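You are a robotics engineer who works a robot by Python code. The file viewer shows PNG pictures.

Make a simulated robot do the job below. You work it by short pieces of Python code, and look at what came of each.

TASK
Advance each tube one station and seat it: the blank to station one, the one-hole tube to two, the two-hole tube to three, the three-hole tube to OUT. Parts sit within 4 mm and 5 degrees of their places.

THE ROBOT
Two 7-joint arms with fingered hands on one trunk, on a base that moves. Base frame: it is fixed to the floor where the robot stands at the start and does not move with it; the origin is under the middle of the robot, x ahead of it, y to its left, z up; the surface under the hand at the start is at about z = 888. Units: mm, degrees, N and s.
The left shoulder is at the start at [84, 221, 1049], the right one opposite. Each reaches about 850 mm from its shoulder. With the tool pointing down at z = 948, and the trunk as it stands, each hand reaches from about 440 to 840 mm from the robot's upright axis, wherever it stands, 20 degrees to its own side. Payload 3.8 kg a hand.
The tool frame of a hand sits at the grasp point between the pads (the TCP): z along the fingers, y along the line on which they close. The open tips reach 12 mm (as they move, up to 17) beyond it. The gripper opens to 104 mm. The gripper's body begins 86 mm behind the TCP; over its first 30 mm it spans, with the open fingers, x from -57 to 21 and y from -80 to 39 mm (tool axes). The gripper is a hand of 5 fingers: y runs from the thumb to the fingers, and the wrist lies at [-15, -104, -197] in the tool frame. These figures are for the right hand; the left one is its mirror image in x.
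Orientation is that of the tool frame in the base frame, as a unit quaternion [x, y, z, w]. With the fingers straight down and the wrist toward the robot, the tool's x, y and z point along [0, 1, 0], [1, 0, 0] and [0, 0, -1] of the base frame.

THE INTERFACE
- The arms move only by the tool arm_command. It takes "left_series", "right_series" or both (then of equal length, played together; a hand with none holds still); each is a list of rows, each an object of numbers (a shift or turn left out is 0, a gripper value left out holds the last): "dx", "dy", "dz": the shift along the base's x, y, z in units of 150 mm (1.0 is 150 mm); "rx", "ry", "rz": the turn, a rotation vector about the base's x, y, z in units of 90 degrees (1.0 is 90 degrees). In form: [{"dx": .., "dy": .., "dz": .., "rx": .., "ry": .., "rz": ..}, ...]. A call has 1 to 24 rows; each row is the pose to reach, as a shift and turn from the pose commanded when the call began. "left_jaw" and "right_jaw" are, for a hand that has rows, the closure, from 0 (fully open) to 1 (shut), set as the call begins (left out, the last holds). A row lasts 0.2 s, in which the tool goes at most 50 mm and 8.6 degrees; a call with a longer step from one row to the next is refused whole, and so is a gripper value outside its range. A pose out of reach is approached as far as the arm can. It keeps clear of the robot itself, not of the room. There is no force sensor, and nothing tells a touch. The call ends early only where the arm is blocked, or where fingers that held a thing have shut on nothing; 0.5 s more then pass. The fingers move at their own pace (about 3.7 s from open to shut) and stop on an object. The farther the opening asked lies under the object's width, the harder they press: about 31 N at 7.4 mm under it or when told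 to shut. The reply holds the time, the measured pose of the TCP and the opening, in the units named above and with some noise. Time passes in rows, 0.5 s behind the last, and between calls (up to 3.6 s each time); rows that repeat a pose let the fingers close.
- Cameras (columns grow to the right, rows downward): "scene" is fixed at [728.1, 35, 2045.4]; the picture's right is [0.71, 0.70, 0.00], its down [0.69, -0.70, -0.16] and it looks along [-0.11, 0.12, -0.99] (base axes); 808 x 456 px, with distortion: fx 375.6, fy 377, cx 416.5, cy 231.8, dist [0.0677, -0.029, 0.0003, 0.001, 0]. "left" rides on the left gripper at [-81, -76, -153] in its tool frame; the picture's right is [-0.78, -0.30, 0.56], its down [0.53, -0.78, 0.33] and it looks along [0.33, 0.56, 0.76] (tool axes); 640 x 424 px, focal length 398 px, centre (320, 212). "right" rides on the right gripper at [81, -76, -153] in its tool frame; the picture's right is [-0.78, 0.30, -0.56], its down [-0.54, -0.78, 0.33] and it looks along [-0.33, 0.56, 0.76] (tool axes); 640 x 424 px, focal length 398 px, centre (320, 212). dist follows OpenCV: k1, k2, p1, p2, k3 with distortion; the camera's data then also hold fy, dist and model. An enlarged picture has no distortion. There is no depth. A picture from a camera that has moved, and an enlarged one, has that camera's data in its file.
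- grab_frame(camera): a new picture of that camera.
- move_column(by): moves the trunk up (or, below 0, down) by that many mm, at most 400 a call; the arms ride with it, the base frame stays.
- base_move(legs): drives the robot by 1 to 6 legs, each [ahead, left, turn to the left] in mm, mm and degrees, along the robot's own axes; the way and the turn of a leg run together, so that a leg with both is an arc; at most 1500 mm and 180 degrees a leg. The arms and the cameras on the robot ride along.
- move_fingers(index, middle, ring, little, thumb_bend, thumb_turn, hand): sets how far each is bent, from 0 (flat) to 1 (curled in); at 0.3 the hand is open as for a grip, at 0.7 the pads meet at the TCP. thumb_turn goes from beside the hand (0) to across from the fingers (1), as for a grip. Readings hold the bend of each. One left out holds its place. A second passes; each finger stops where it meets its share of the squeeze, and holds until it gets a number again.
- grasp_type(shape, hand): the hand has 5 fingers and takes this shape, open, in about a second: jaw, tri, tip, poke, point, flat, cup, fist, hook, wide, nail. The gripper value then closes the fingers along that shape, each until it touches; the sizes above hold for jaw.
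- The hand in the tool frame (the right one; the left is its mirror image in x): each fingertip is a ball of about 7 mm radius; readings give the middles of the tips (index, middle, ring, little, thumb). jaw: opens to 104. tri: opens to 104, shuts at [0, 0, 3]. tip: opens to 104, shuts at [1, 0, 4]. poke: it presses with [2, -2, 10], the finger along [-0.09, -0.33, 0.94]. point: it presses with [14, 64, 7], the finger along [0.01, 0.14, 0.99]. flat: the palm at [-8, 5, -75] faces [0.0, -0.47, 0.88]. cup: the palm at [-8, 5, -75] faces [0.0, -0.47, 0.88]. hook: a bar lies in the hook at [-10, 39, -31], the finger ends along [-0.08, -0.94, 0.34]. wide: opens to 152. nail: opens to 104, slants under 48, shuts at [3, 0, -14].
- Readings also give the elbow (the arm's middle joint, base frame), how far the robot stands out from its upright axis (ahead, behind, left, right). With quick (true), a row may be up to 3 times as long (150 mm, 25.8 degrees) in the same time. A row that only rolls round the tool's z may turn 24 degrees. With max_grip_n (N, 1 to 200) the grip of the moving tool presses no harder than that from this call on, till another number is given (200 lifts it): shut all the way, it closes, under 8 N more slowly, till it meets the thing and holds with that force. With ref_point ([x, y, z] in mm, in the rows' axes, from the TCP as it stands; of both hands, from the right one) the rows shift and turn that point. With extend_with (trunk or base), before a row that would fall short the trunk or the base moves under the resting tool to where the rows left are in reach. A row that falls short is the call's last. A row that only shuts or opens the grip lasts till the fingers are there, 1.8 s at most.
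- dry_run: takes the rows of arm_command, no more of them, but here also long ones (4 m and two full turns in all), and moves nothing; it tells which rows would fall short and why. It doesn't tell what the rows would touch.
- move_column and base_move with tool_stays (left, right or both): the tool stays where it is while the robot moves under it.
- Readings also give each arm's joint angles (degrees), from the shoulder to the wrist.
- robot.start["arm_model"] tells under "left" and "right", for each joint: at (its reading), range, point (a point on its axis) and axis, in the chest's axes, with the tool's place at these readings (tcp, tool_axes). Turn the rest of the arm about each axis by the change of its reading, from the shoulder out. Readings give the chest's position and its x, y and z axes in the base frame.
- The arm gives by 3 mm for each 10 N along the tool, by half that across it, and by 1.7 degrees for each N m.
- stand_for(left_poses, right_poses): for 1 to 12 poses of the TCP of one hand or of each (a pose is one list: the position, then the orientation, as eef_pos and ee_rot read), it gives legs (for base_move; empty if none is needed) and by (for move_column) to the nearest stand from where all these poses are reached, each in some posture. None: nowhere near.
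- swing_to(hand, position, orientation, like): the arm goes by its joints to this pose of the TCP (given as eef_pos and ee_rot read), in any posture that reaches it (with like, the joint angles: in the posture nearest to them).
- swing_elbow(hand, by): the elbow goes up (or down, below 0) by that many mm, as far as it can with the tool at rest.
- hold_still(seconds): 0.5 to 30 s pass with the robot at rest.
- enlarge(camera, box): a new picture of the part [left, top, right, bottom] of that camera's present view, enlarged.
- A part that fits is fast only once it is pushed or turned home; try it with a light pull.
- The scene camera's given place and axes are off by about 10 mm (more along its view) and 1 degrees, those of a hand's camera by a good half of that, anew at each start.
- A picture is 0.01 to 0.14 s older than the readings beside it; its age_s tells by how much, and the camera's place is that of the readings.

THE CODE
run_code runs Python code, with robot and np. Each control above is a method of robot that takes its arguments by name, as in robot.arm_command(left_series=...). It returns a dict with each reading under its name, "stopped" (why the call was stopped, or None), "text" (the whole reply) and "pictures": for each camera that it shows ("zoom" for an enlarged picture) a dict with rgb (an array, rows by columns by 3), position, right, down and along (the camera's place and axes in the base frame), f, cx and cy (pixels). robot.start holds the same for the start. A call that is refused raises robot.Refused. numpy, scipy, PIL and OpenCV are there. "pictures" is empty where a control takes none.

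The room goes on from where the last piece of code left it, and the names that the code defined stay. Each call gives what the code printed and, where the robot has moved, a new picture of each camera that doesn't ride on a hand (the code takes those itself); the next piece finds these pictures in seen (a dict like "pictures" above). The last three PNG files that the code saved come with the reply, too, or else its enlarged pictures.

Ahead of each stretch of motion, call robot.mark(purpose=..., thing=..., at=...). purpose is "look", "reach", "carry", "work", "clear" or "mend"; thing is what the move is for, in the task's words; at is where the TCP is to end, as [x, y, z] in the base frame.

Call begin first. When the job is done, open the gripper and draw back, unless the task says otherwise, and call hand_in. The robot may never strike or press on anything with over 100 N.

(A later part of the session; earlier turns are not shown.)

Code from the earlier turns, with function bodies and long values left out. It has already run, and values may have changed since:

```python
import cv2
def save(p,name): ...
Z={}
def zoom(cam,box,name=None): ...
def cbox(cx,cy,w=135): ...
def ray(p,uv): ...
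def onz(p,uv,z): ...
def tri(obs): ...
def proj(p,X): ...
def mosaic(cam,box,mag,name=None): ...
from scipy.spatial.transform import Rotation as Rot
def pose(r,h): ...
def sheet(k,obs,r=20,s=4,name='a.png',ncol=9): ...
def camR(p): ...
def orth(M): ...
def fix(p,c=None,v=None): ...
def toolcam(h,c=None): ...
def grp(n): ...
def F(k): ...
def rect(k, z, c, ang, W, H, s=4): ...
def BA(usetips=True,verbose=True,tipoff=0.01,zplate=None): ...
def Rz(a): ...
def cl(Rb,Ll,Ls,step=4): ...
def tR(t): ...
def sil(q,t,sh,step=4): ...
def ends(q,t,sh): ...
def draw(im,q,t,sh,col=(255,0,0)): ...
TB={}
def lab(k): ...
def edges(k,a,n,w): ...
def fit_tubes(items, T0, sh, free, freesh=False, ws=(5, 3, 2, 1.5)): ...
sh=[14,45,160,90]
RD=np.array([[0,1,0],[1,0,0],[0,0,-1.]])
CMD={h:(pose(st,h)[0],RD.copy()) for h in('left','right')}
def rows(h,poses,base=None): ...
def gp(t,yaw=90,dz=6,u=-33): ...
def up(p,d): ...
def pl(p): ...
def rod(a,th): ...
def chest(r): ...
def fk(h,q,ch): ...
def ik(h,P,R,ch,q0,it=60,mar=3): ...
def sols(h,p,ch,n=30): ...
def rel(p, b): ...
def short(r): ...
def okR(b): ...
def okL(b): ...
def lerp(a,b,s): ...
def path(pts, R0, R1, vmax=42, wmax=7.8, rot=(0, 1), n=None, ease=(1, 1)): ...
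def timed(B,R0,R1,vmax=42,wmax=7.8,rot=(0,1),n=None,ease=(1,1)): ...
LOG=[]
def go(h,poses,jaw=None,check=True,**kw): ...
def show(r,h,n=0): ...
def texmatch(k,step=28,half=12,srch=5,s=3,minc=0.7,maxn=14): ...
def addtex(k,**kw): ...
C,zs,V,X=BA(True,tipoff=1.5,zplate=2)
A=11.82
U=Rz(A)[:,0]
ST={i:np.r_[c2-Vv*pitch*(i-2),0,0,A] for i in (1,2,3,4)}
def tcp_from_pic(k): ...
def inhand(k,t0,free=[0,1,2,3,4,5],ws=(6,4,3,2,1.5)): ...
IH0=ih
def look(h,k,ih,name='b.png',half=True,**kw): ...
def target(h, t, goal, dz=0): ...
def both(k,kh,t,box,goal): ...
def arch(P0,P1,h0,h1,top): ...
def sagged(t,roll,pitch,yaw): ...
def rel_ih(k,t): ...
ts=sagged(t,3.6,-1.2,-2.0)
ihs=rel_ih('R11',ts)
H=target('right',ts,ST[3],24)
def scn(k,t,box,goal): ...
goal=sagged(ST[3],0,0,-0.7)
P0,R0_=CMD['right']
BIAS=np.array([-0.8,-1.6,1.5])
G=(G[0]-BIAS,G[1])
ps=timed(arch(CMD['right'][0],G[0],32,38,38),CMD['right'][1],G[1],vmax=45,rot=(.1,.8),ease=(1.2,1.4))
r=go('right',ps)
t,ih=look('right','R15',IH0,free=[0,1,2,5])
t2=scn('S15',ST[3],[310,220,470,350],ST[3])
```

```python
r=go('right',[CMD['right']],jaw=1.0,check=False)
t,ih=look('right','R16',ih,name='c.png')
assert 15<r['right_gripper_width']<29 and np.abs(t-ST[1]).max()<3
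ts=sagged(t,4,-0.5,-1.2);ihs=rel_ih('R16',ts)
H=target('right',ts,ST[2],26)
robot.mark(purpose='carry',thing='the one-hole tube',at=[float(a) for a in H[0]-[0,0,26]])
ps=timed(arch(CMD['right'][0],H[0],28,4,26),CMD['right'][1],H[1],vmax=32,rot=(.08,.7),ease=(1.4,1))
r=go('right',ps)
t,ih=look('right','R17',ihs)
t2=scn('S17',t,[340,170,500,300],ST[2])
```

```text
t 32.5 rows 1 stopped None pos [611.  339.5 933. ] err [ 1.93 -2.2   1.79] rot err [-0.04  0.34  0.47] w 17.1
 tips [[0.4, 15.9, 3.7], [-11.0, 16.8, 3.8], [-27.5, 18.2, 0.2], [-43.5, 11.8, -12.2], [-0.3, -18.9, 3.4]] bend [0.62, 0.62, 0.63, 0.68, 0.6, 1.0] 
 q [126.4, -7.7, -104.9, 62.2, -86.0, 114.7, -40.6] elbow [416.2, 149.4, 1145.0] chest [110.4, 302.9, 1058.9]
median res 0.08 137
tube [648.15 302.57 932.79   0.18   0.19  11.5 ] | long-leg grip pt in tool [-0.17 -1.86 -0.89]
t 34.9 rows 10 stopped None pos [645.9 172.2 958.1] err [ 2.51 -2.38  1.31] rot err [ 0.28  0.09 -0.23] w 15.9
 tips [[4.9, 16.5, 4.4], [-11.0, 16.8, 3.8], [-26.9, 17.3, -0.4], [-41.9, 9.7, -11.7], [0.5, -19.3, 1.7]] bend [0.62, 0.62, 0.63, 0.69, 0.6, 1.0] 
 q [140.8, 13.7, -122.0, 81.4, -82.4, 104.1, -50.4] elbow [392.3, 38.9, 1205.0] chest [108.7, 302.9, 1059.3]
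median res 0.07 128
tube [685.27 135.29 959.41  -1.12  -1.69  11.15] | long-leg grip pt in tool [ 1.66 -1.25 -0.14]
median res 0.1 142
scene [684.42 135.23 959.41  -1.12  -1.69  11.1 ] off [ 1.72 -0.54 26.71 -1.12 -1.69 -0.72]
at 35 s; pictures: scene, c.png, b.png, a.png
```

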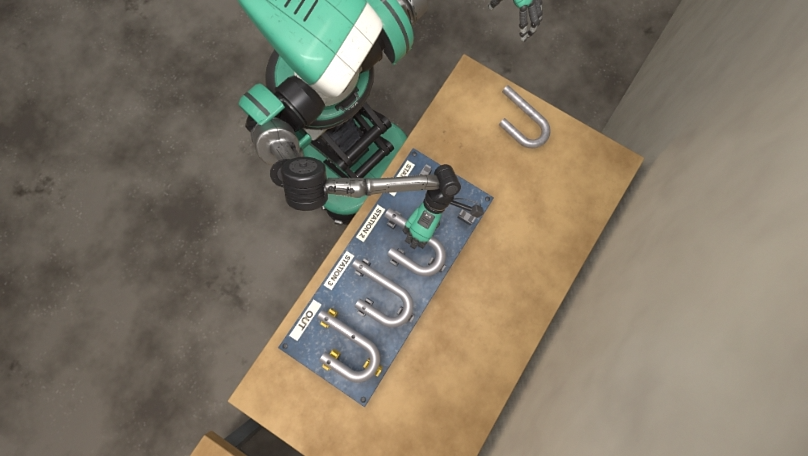

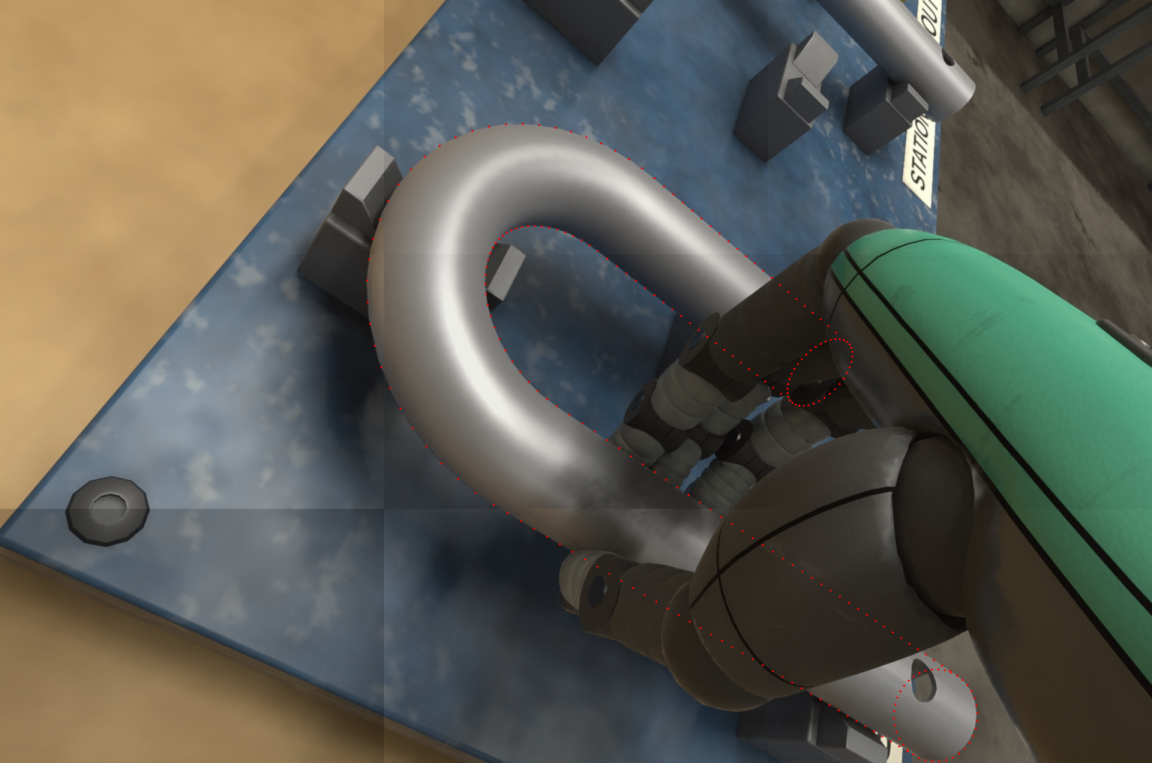

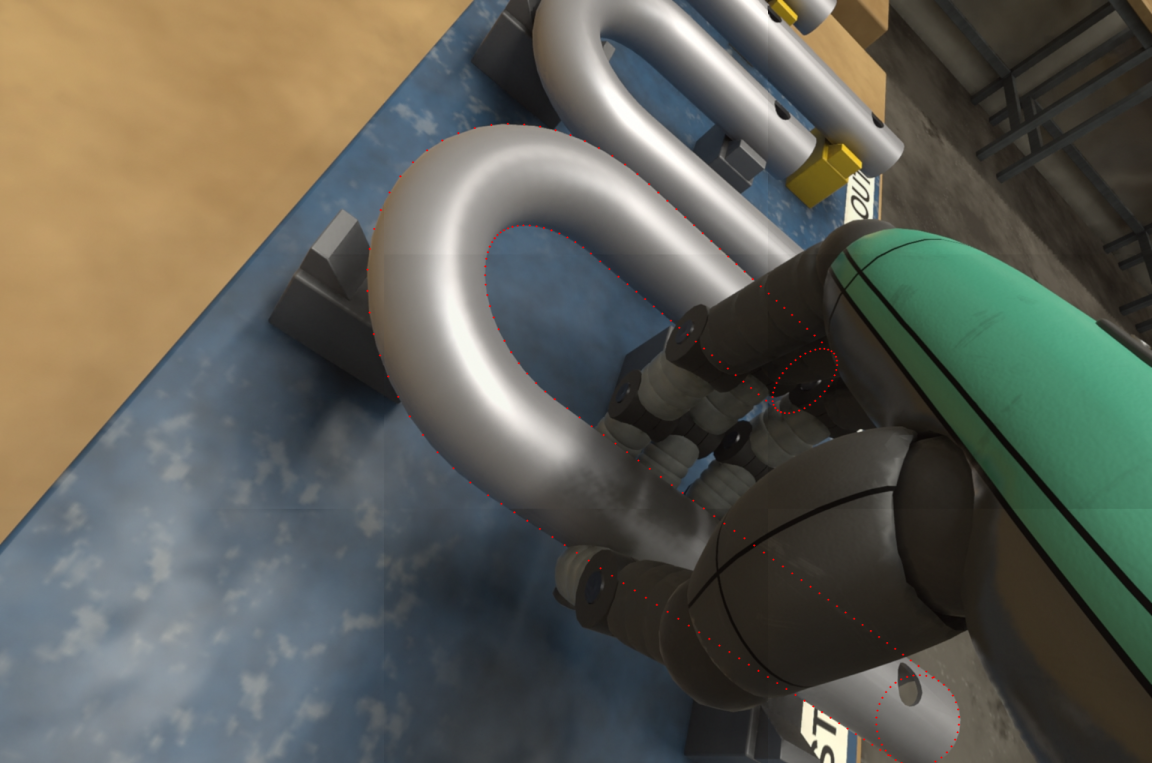

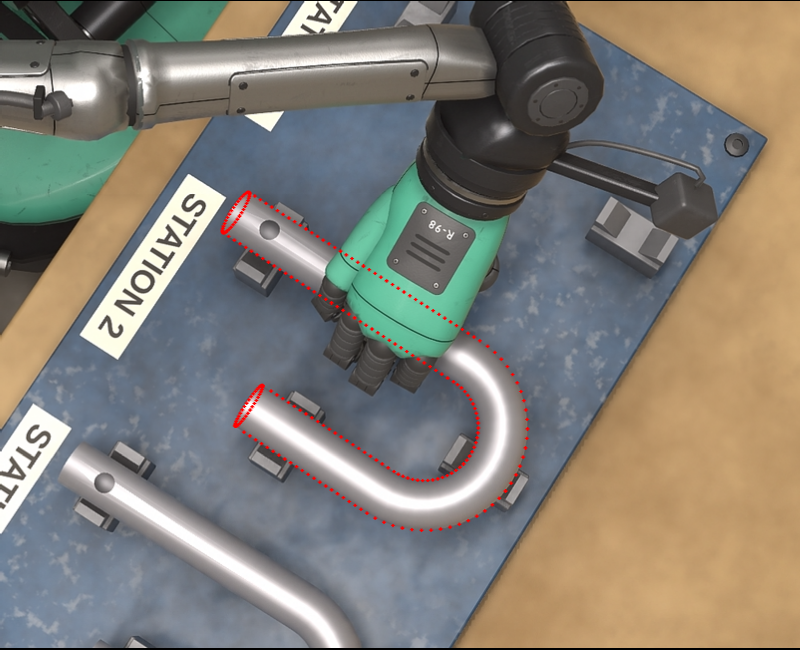

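```python
goal=sagged(ST[2],0,0,-0.6)
G=target('right',t2,goal,-1.3);P0,R0_=CMD['right'];print(G[0]-P0)
ps=path([P0,G[0]+[0,0,16],G[0]+[0,0,10],G[0]],R0_,G[1],vmax=10,rot=(0,.5))
r=go('right',ps)
t,ih=look('right','R18',ih)
t2=scn('S18',t,[340,170,500,300],ST[2])
# the blank, from pictures already taken
T,_=fit_tubes([(0,'S0'),(0,'L1')],{0:np.array([646,671,877,0,0,-0.2])},sh,{0:[0,1,2,5]},ws=(7,5,3,2,1.5));print('blank',T[0]);TB[0]=T[0]
print(fit_tubes([(0,'L1')],T,sh,{0:[0,1,2,5]},ws=(3,2,1.5))[0])
save(draw(Z['L1']['rgb'].copy(),F('L1'),TB[0],sh)[300:950,1000:1500],'c.png')
```

```text
[ -2.26   0.04 -26.13]
t 36.2 rows 5 stopped None pos [640.6 171.8 933.2] err [-0.53 -2.82  2.55] rot err [ 0.02 -0.21 -0.08] w 15.9
 tips [[4.3, 16.1, 5.1], [-11.0, 16.8, 3.8], [-27.1, 18.1, 0.4], [-43.1, 10.5, -13.2], [-0.1, -18.9, 1.7]] bend [0.62, 0.62, 0.63, 0.69, 0.6, 1.0] 
 q [138.5, 13.9, -122.3, 82.3, -82.5, 103.0, -49.5] elbow [398.3, 37.1, 1192.7] chest [108.6, 303.0, 1059.6]
median res 0.06 126
tube [679.45 138.2  933.1   -1.21  -0.06  12.97] | long-leg grip pt in tool [ 1.1  -1.72 -0.72]
median res 0.07 139
scene [680.97 138.14 933.1   -1.21  -0.06  13.11] off [-1.73  2.37  0.4  -1.21 -0.06  1.29]
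median res 0.2 352
blank [644.78 672.58 874.9    0.     0.    -0.41]
median res 0.15 190
{0: array([644.94, 672.52, 874.51,   0.  ,   0.  ,  -0.47])}
at 36 s; pictures: scene, b.png, a.png, c.png
```

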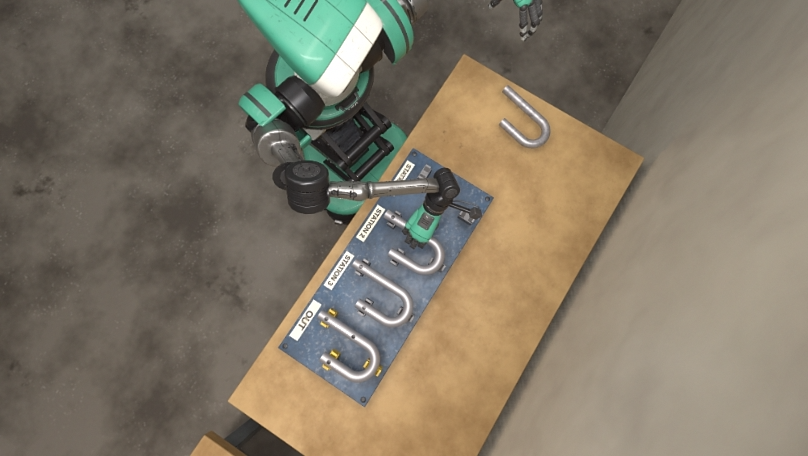

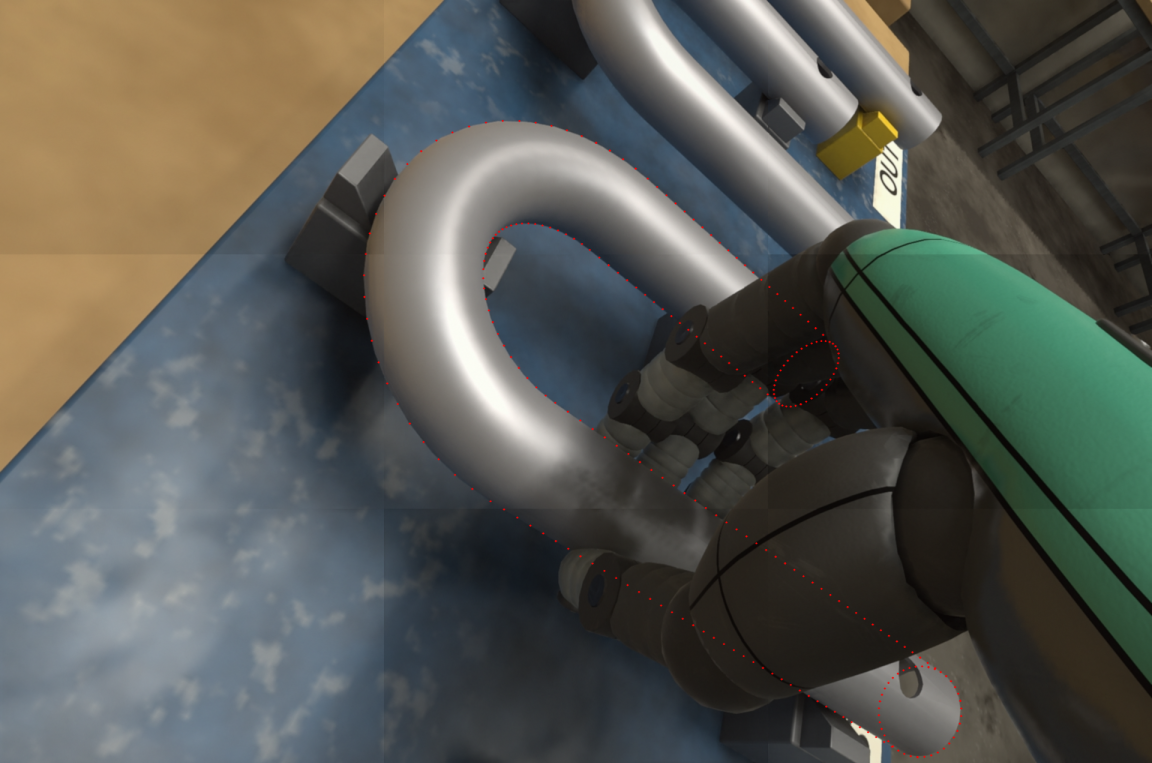

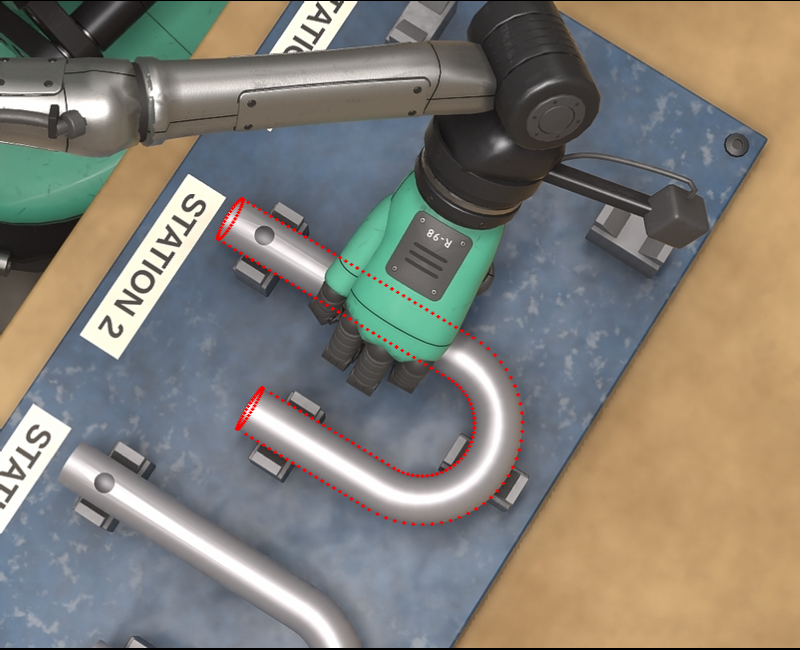

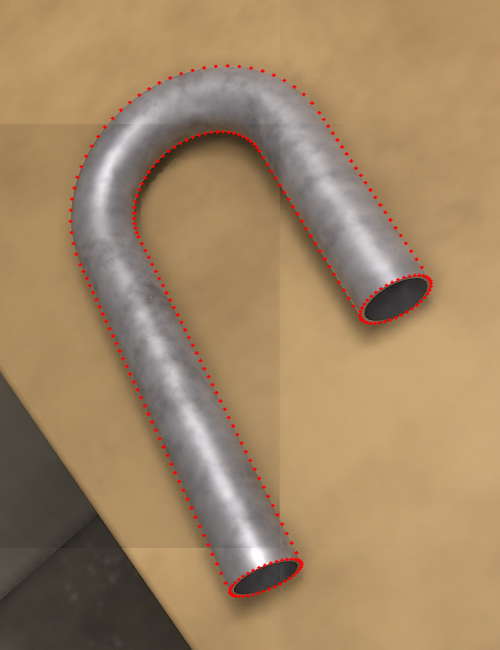

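```python
robot.mark(purpose='clear',thing='the one-hole tube',at=[float(a) for a in CMD['right'][0]])
r=go('right',[CMD['right']],jaw=0.5,check=False)
t,_=look('right','R19',ih,name='b.png');print('off',t-ST[2])
t2=scn('S19',ST[2],[340,170,500,300],ST[2])
Pl=np.mean([pose(x,'left')[0] for x in LOG[-12:]],0);Rl=Rot.from_matrix([pose(x,'left')[1] for x in LOG[-12:]]).mean().as_matrix();print(Pl,CMD['left'][0],Rot.from_matrix(Rl@RD.T).as_rotvec(degrees=True))
CMD['left']=(Pl,Rl)
GB=gp(TB[0],-90,dz=0.5,u=-33);HB=up(GB,45)
pl_=path([Pl,HB[0]+[0,0,130],HB[0]],Rl,HB[1],rot=(0,0.94));n=len(pl_)
P0,R0_=CMD['right'];PK=np.array([540,-50,1060.])
s=np.linspace(0,1,200)[:,None];a=P0+[0,0,32];B=np.vstack([P0,(1-s)**2*a+2*s*(1-s)*(a+[0,0,85])+s*s*PK])
pr_=timed(B,R0_,Rz(A-90)@RD,n=n,rot=(.15,1))
print(n,robot.dry_run(left_series=rows('left',pl_),right_series=rows('right',pr_))['text'])
```

```text
t 37.8 rows 1 stopped None pos [641.  171.6 931.9] err [-0.13 -3.02  1.25] rot err [ 0.19  0.27 -0.1 ] w 51.6
 tips [[6.4, 33.9, 3.9], [-10.5, 33.1, 4.0], [-27.2, 32.7, -0.2], [-43.0, 35.3, -11.9], [0.3, -34.3, 3.0]] bend [0.49, 0.5, 0.5, 0.5, 0.52, 1.0] 
 q [138.2, 13.9, -122.3, 82.0, -82.3, 102.9, -49.8] elbow [399.4, 34.3, 1191.6] chest [108.5, 303.0, 1059.4]
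median res 0.08 132
tube [682.55 139.22 932.56  -0.08  -0.07  12.92] | long-leg grip pt in tool [ 3.09 -1.33 -1.59]
off [-0.15  3.45 -0.14 -0.08 -0.07  1.1 ]
median res 0.23 141
scene [683.14 138.41 932.71   0.     0.    13.1 ] off [0.43 2.65 0.   0.   0.   1.28]
[ 427.52  694.33 1148.36] [ 426.4  696.8 1147.3] [0.   0.05 0.16]
15 every row is in reach
left fingertips at the last pose, as now bent (base frame): [[605.0, 661.0, 918.0], [622.0, 659.0, 917.0], [639.0, 658.0, 921.0], [654.0, 661.0, 940.0], [612.0, 778.0, 919.0]]
right fingertips at the last pose, as now bent (base frame): [[553.0, -82.0, 1057.0], [536.0, -86.0, 1057.0], [521.0, -89.0, 1061.0], [505.0, -94.0, 1073.0], [533.0, -18.0, 1059.0]]
at 38 s; pictures: scene, b.png, a.png
```

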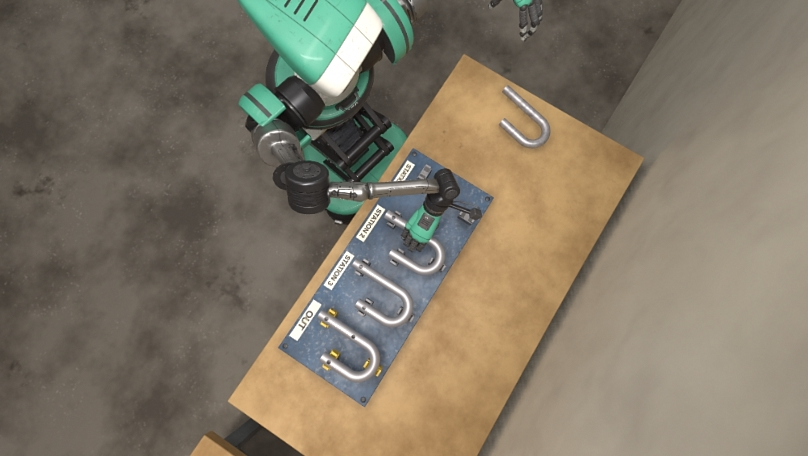

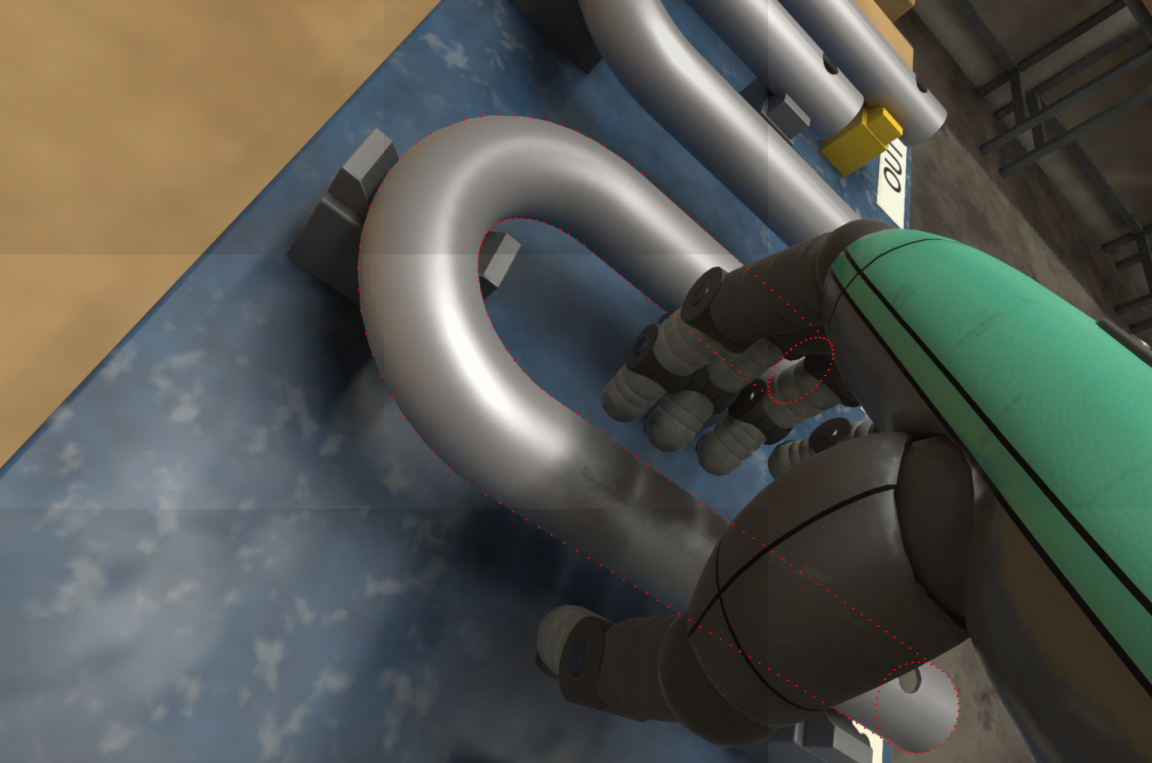

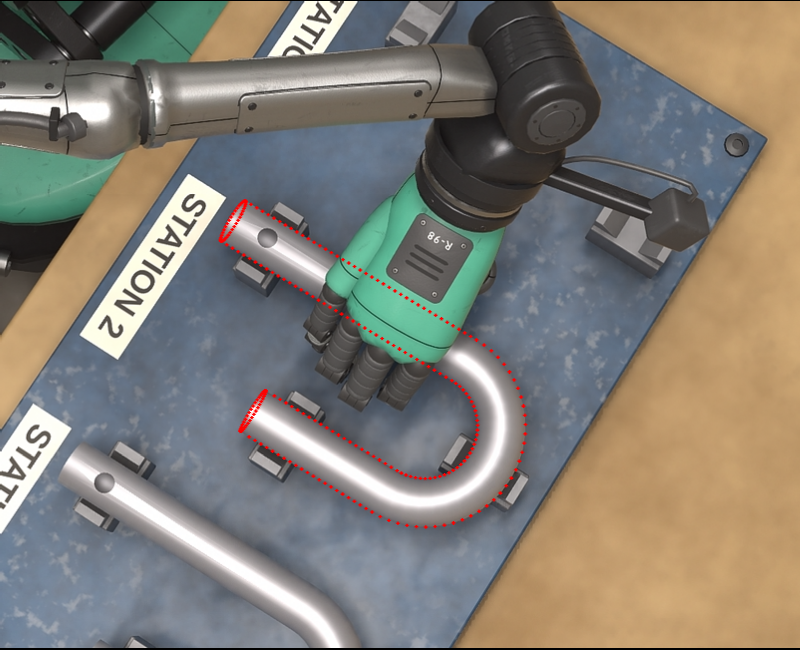

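```python
def dev(t,t0):
    P=np.array([[-160,45,0],[-33,8,0],[0,0,0],[45,0,0],[59,0,0],[32,-32,0],[-90,-45,0.]])
    return np.linalg.norm((P@tR(t).T+t[:3])-(P@tR(t0).T+t0[:3]),axis=1)
REF={i:fit_tubes([(9,'S0')],{9:ST[i]},sh,{9:[0,1,5]},ws=(3,2,1.5))[0][9] for i in (1,2,3)}
print(REF[2]-ST[2],dev(t2,REF[2]),dev(t2,ST[2]))
save(np.hstack([rect(k,932.7,ST[2][:2]-50*U[:2],A,170,260,4) for k in ('S0','S19')]),'a.png')
```

```text
median res 0.04 189
median res 0.25 176
median res 0.28 185
[0.05 0.3  0.   0.   0.   0.06] [1.19 1.67 2.38 3.29 3.58 3.29 1.86] [1.07 1.94 2.68 3.63 3.93 3.63 2.06]
at 38 s; pictures: a.png
```

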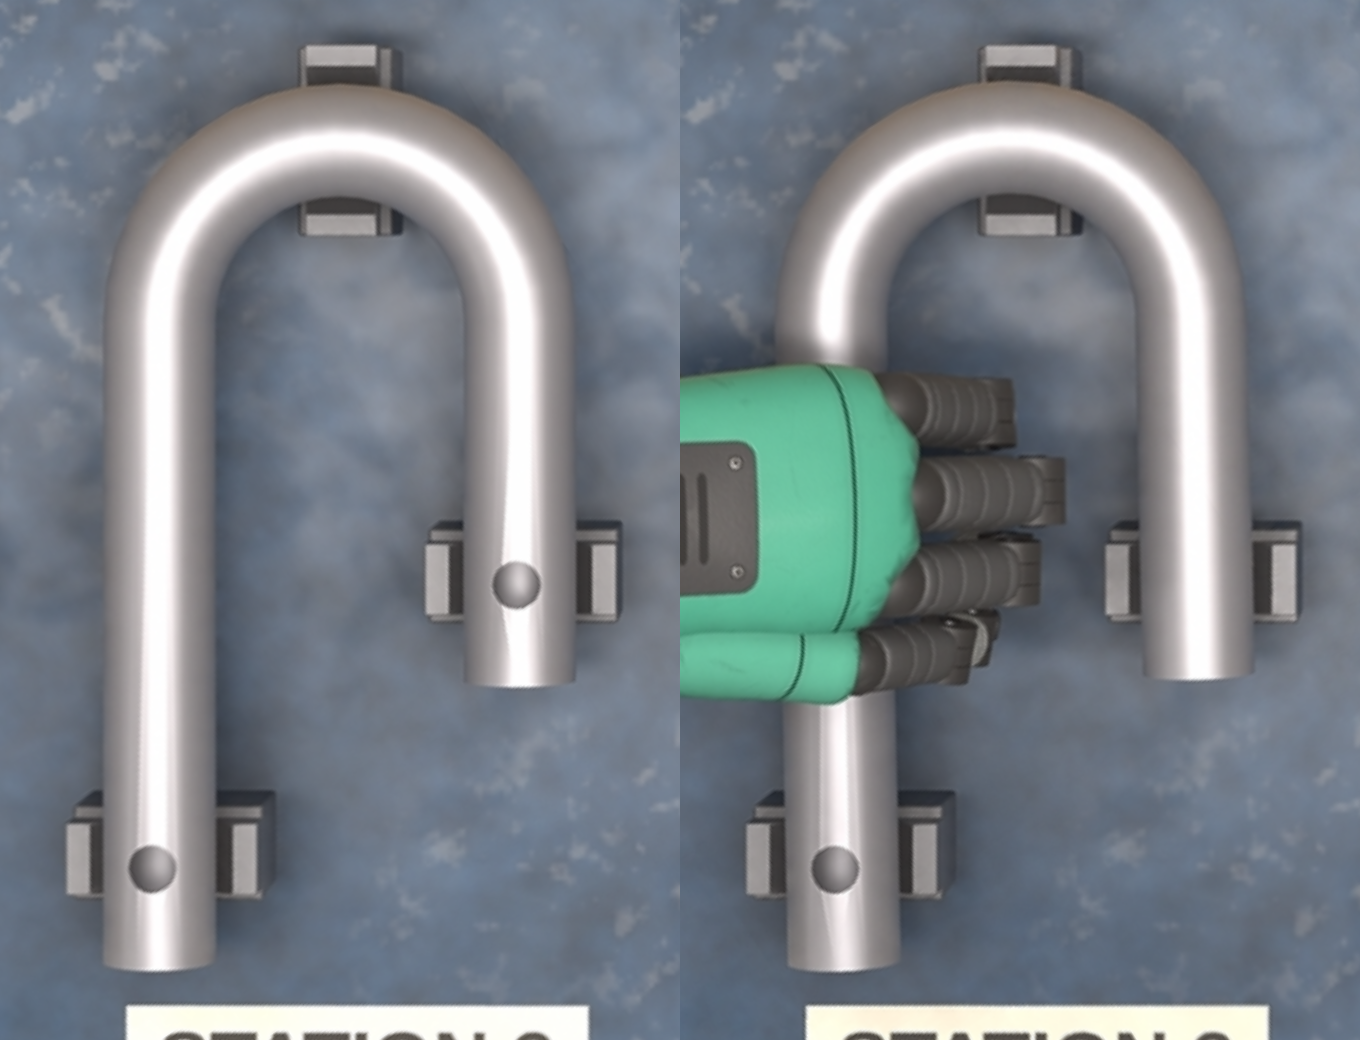

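```python
robot.mark(purpose='reach',thing='the blank',at=[float(a) for a in GB[0]])
r=robot.arm_command(left_series=rows('left',pl_),right_series=rows('right',pr_),left_jaw=0.5);LOG.append(r)
CMD['left']=pl_[-1];CMD['right']=pr_[-1];show(r,'left');show(r,'right')
mosaic('left',[0,0,640,424],3,'L20');t,ih=inhand('L20',TB[0],[0,1,2,5]);print(t-TB[0])
im=draw(Z['L20']['rgb'].copy(),F('L20'),t,sh)
for tp in r['left_fingertips']:
    q=toolcam('left');uv=proj(q,np.array(tp))[0];cv2.circle(im,tuple(int(a) for a in uv),int(7*q['f']/((tp-q['position'])@q['along'])),(0,255,0),1)
save(im,'b.png')
t2=scn('S20',ST[2],[340,170,500,300],REF[2]);print(dev(t2,REF[2]))
```

```text
t 42.1 rows 0 stopped None pos [611.6 718.  921.1] err [-0.5   0.19  0.7 ] rot err [ 0.    0.23 -0.16] w 51.9
 tips [[-5.3, 33.0, 3.7], [11.2, 32.2, 3.2], [27.6, 34.0, -0.8], [42.4, 37.0, -12.1], [0.8, -34.3, 3.2]] bend [0.5, 0.5, 0.5, 0.5, 0.5, 1.0] 
 q [-41.7, 122.5, 45.8, 58.6, 149.2, -91.5, -97.6] elbow [304.5, 757.0, 1128.1] chest [108.5, 303.0, 1059.8]
t 42.1 rows 0 stopped None pos [ 541.2  -49.9 1060.7] err [1.2 0.1 0.7] rot err [ 0.1   0.13 -0.11] w 52.0
 tips [[6.1, 32.6, 4.2], [-10.5, 33.1, 4.0], [-27.2, 32.7, -0.2], [-43.0, 35.3, -11.9], [0.3, -34.3, 3.0]] bend [0.5, 0.5, 0.5, 0.5, 0.5, 1.0] 
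 q [165.0, 57.6, -125.5, 107.4, -92.0, 115.2, -69.7] elbow [247.5, -150.6, 1195.0] chest [108.5, 303.0, 1059.8]
median res 0.66 44
tube [647.05 670.34 873.76   0.     0.    -8.08] | long-leg grip pt in tool [13.05  0.69 46.14]
[ 2.28 -2.23 -1.14  0.    0.   -7.67]
median res 0.05 171
scene [683.1  138.43 932.71   0.     0.    13.12] off [0.34 2.37 0.   0.   0.   1.24]
[1.24 1.66 2.39 3.32 3.62 3.31 1.84]
at 42 s; pictures: scene, b.png, a.png
```

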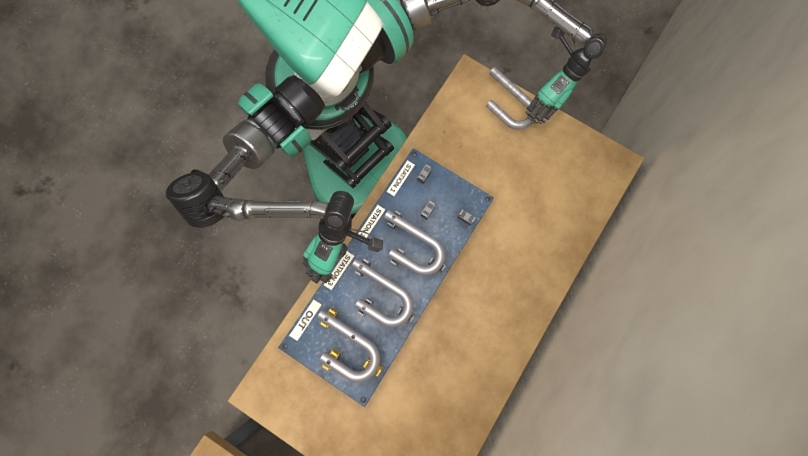

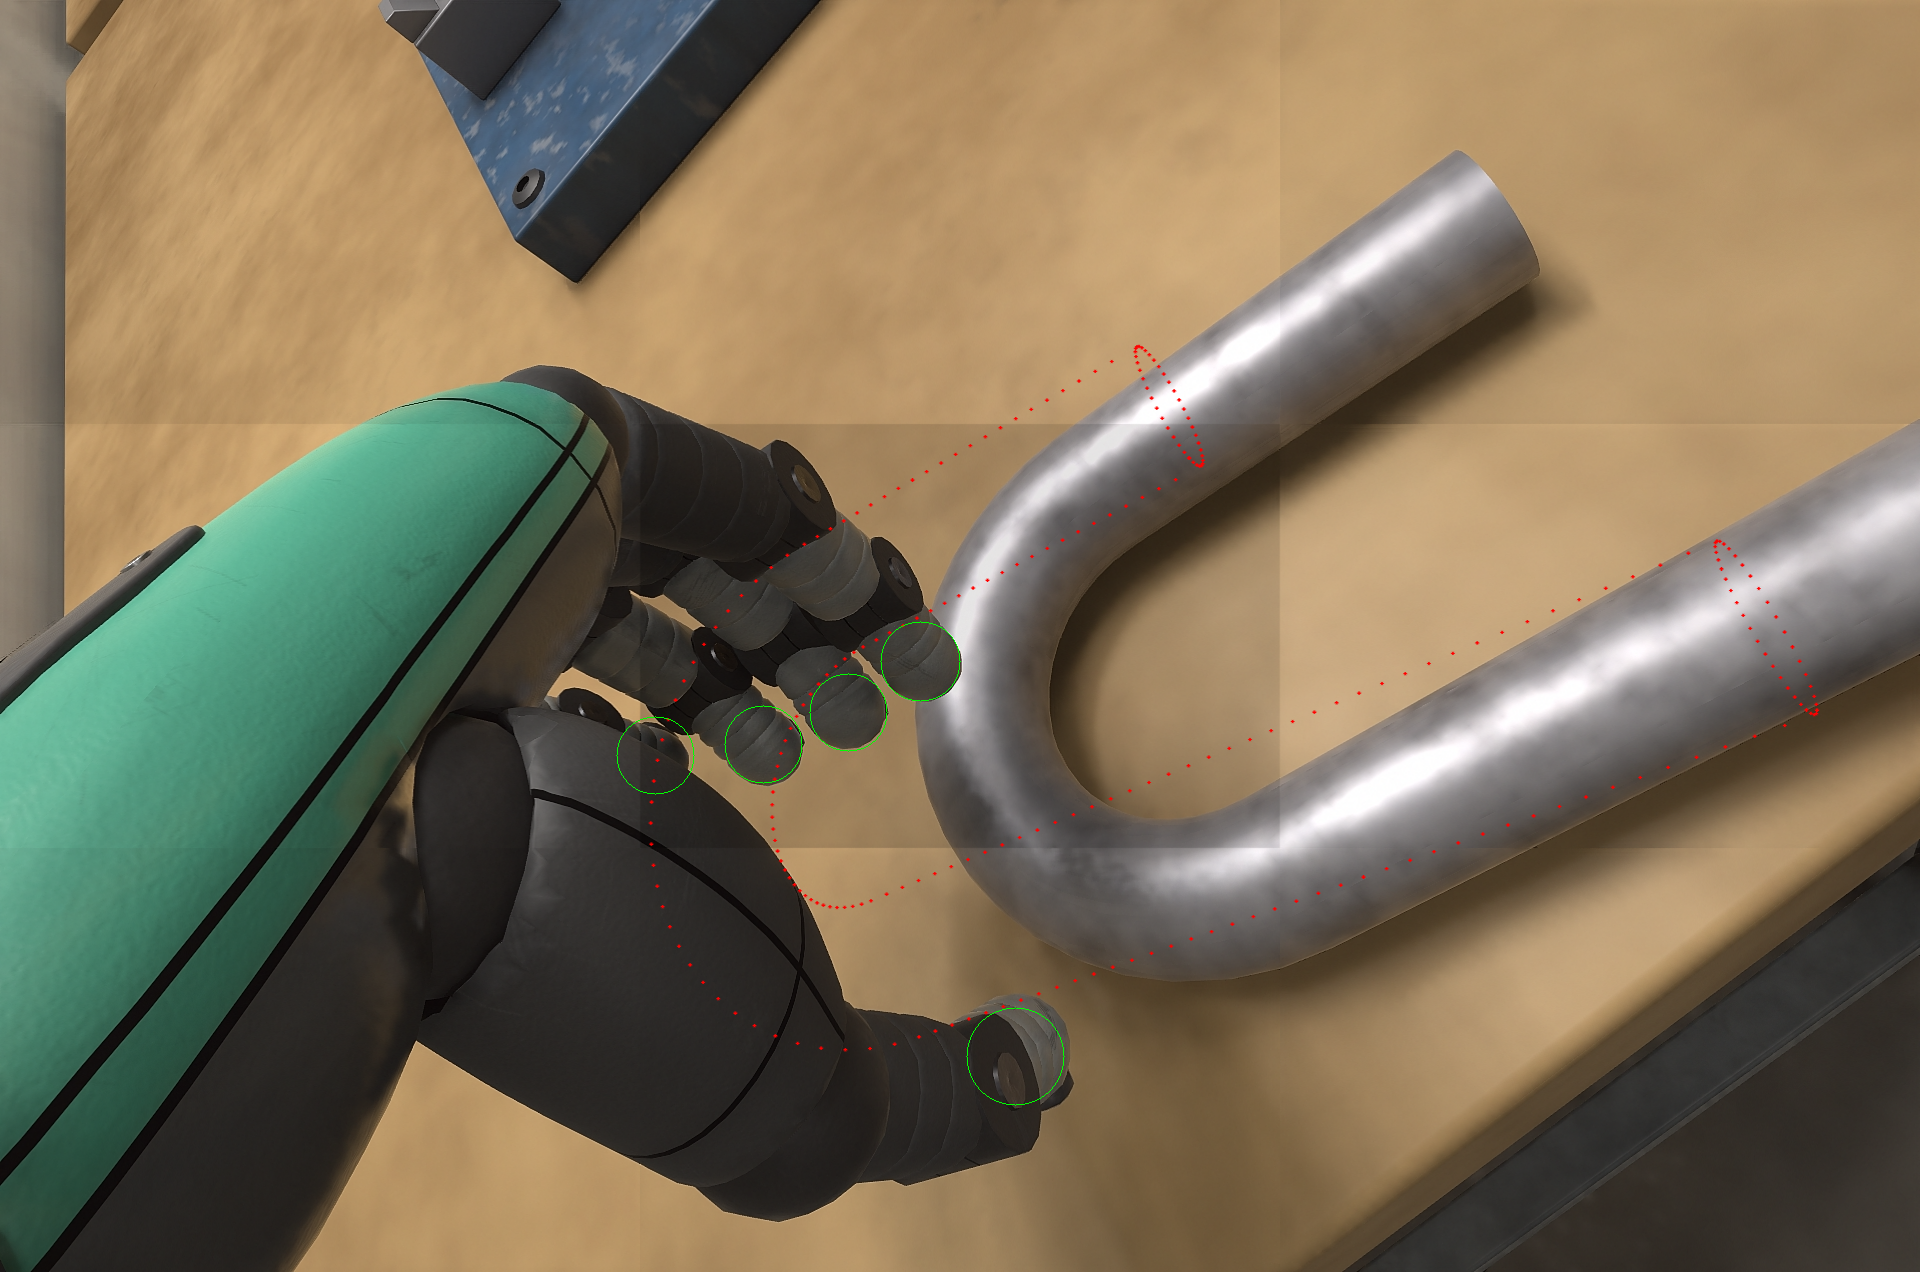

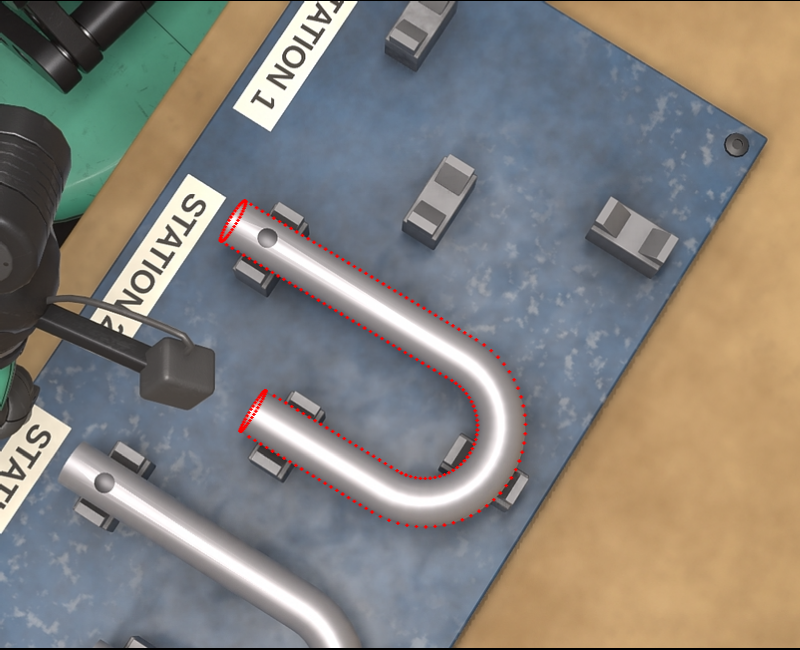

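```python
mosaic('scene',[440,30,600,160],5,'S21');mosaic('left',[0,0,640,424],3,'L21')
e=onz(F('L21'),(1494,215),874.7);print(e)
t0=TB[0].copy();t0[:3]=e+[90,45,0]
T,_=fit_tubes([(0,'S21'),(0,'L21')],{0:t0},sh,{0:[0,1,5]},ws=(8,6,4,3));
T,_=fit_tubes([(0,'S21'),(0,'L21')],T,sh,{0:[0,1,2,5]},ws=(3,2,1.5));print('both',T[0])
print('scene',fit_tubes([(0,'S21')],{0:np.r_[T[0][:2],874.9,T[0][3:]]},sh,{0:[0,1,5]},ws=(3,2,1.5))[0])
tb,ih=inhand('L21',T[0],[0,1,2,5],ws=(3,2,1.5));inhand('L20',T[0],[0,1,2,5],ws=(3,2,1.5));inhand('L21',T[0],ws=(3,2,1.5))
print('img diff',np.abs(Z['L21']['rgb'].astype(int)-Z['L20']['rgb']).mean())
save(draw(Z['S21']['rgb'].copy(),F('S21'),tb,sh),'a.png');save(cv2.resize(draw(Z['L21']['rgb'].copy(),F('L21'),tb,sh),None,fx=.7,fy=.7,interpolation=cv2.INTER_AREA),'b.png')
print('screw',proj(F('L21'),X['sFL']))
mosaic('scene',[280,220,450,400],5,'S21b')
for i in (3,4):print(i,fit_tubes([(9,'S21b')],{9:ST[i]},sh,{9:[0,1,5]},ws=(3,2,1.5))[0][9]-ST[i])
```

```text
[483.76 647.28 874.7 ]
median res 0.5 336
median res 0.12 315
both [573.46 690.55 873.61   0.     0.    -0.5 ]
median res 0.41 166
scene {0: array([572.61, 689.65, 874.9 ,   0.  ,   0.  ,  -0.44])}
median res 0.05 159
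tube [573.53 690.51 873.63   0.     0.    -0.57] | long-leg grip pt in tool [-66.83 -15.1   46.48]
median res 0.05 159
tube [573.55 690.5  873.61   0.     0.    -0.57] | long-leg grip pt in tool [-66.81 -15.09  46.51]
median res 0.05 159
tube [573.71 690.31 873.14  -0.34  -0.08  -0.51] | long-leg grip pt in tool [-66.7  -14.87  47.28]
img diff 3.956306096042977
screw [[523.76 183.01]]
median res 0.25 180
3 [0.33 1.06 0.   0.   0.   0.71]
median res 0.03 187
4 [0.27 0.38 0.   0.   0.   0.53]
at 42 s; pictures: a.png, b.png
```

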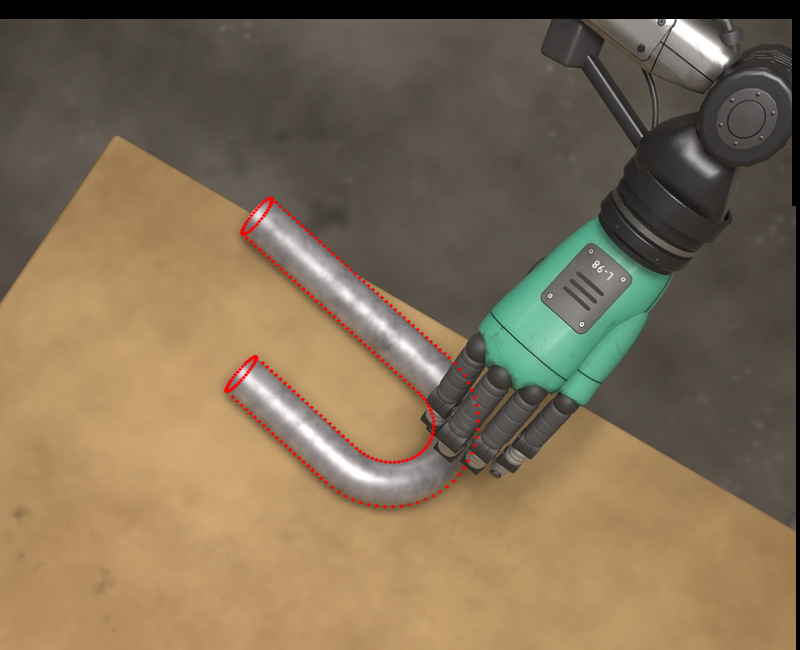

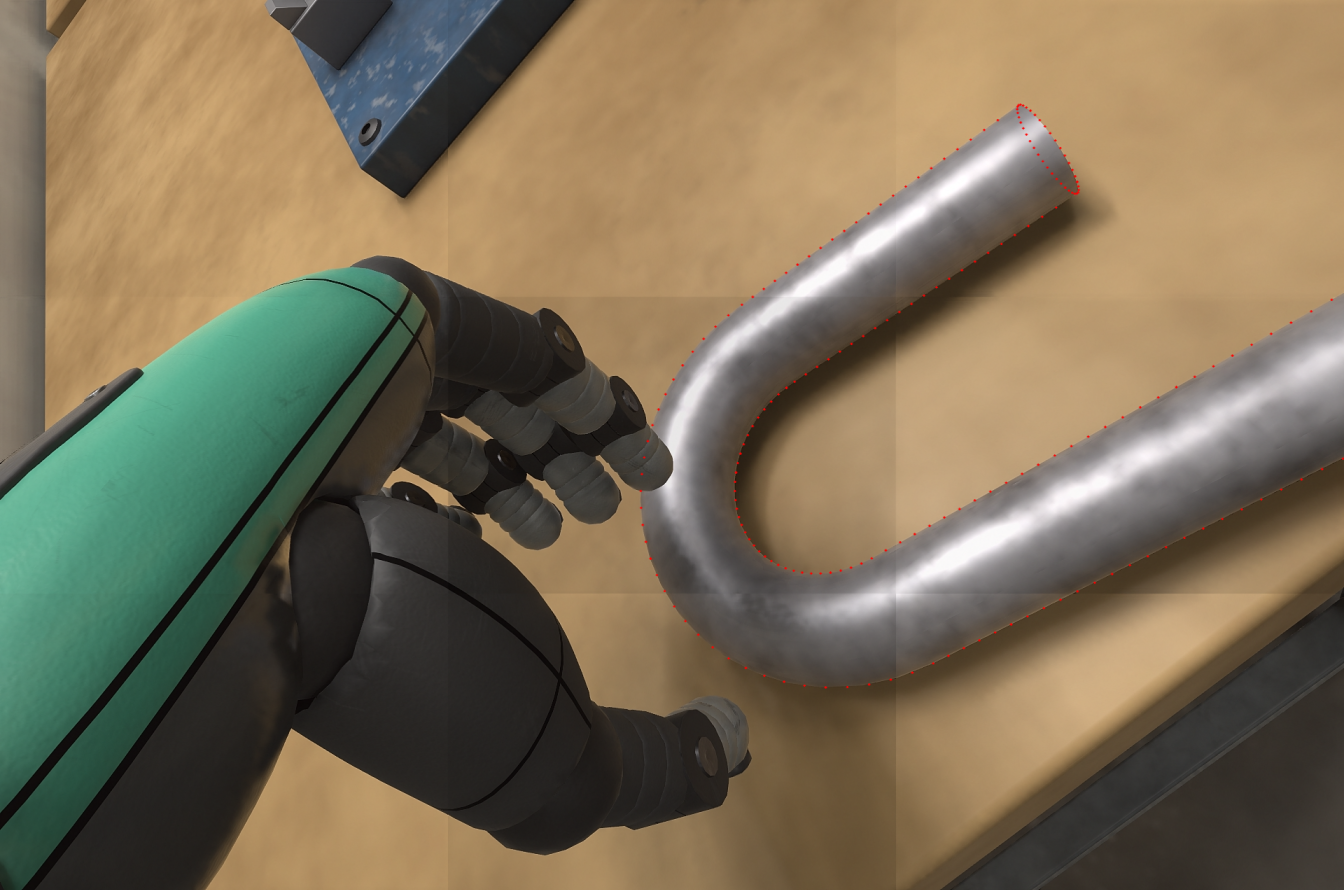

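```python
TB[0]=tb.copy()
GB=gp(TB[0],-90,dz=0.3,u=-33);P0,R0_=CMD['left']
IHL=(GB[1].T@(TB[0][:3]-GB[0]),GB[1].T@tR(TB[0]))
robot.mark(purpose='reach',thing='the blank',at=[float(a) for a in GB[0]])
ps=path([P0,GB[0]+[0,0,52],GB[0]+[0,0,31]],R0_,GB[1],vmax=28,ease=(.8,.8))
r=go('left',ps)
mosaic('left',[0,0,640,424],3,'L22');t,ih=inhand('L22',TB[0],[0,1,2,5]);print(t-TB[0])
def quality(k,t):
    q=F(k);a,n=sil(q,t,sh);sc=q['f']/np.linalg.norm(t[:3]-q['position']);e,ok=edges(k,a,n,2*sc);return int((ok&(np.linalg.norm(e-a,axis=1)<.4*sc)).sum())
save(cv2.resize(draw(Z['L22']['rgb'].copy(),F('L22'),t,sh),None,fx=.6,fy=.6,interpolation=cv2.INTER_AREA),'a.png')
print(quality('L22',t));assert quality('L22',t)>80 and np.abs(t-TB[0]).max()<3
g=ih[0]+ih[1]@[-33,45,0];P0,R0_=CMD['left'];G=(P0+R0_@(g-[0,-0.8,0.3]),R0_);print(g,G[0]-GB[0])
r=go('left',path([P0,G[0]+[0,0,18],G[0]],R0_,R0_,vmax=14))
t,ih=look('left','L23',IHL,free=[0,1,2,5])
```

```text
t 43.5 rows 5 stopped None pos [541.5 736.1 903.9] err [ 0.52  0.27 -1.03] rot err [ 0.    0.11 -0.01] w 51.9
 tips [[-5.3, 33.0, 3.7], [11.2, 32.2, 3.2], [27.6, 34.0, -0.8], [42.4, 37.0, -12.1], [0.8, -34.3, 3.2]] bend [0.5, 0.5, 0.5, 0.5, 0.5, 1.0] 
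 q [-29.5, 105.4, 42.2, 77.9, 138.3, -90.6, -92.4] elbow [231.0, 799.5, 1102.7] chest [108.6, 303.0, 1059.8]
median res 0.05 133
tube [572.1  689.84 873.73   0.     0.    -0.51] | long-leg grip pt in tool [ 3.09  0.63 30.01]
[-1.43 -0.67  0.1   0.    0.    0.06]
120
[ 0.09  0.63 30.02] [ 0.07 -1.44  1.28]
t 44.6 rows 4 stopped None pos [540.4 736.9 876. ] err [-0.65  2.5   0.79] rot err [ 0.    0.23 -0.01] w 51.9
 tips [[-5.3, 33.0, 3.7], [11.2, 32.2, 3.2], [27.6, 34.0, -0.8], [42.4, 37.0, -12.1], [0.8, -34.3, 3.2]] bend [0.5, 0.5, 0.5, 0.5, 0.5, 1.0] 
 q [-32.3, 105.0, 40.9, 78.3, 138.5, -87.5, -94.8] elbow [230.9, 801.7, 1097.5] chest [108.5, 303.0, 1059.8]
median res 0.06 133
tube [572.79 689.8  872.86   0.04   0.26  -0.67] | long-leg grip pt in tool [3.32 1.71 1.84]
at 45 s; pictures: scene, a.png, b.png
```

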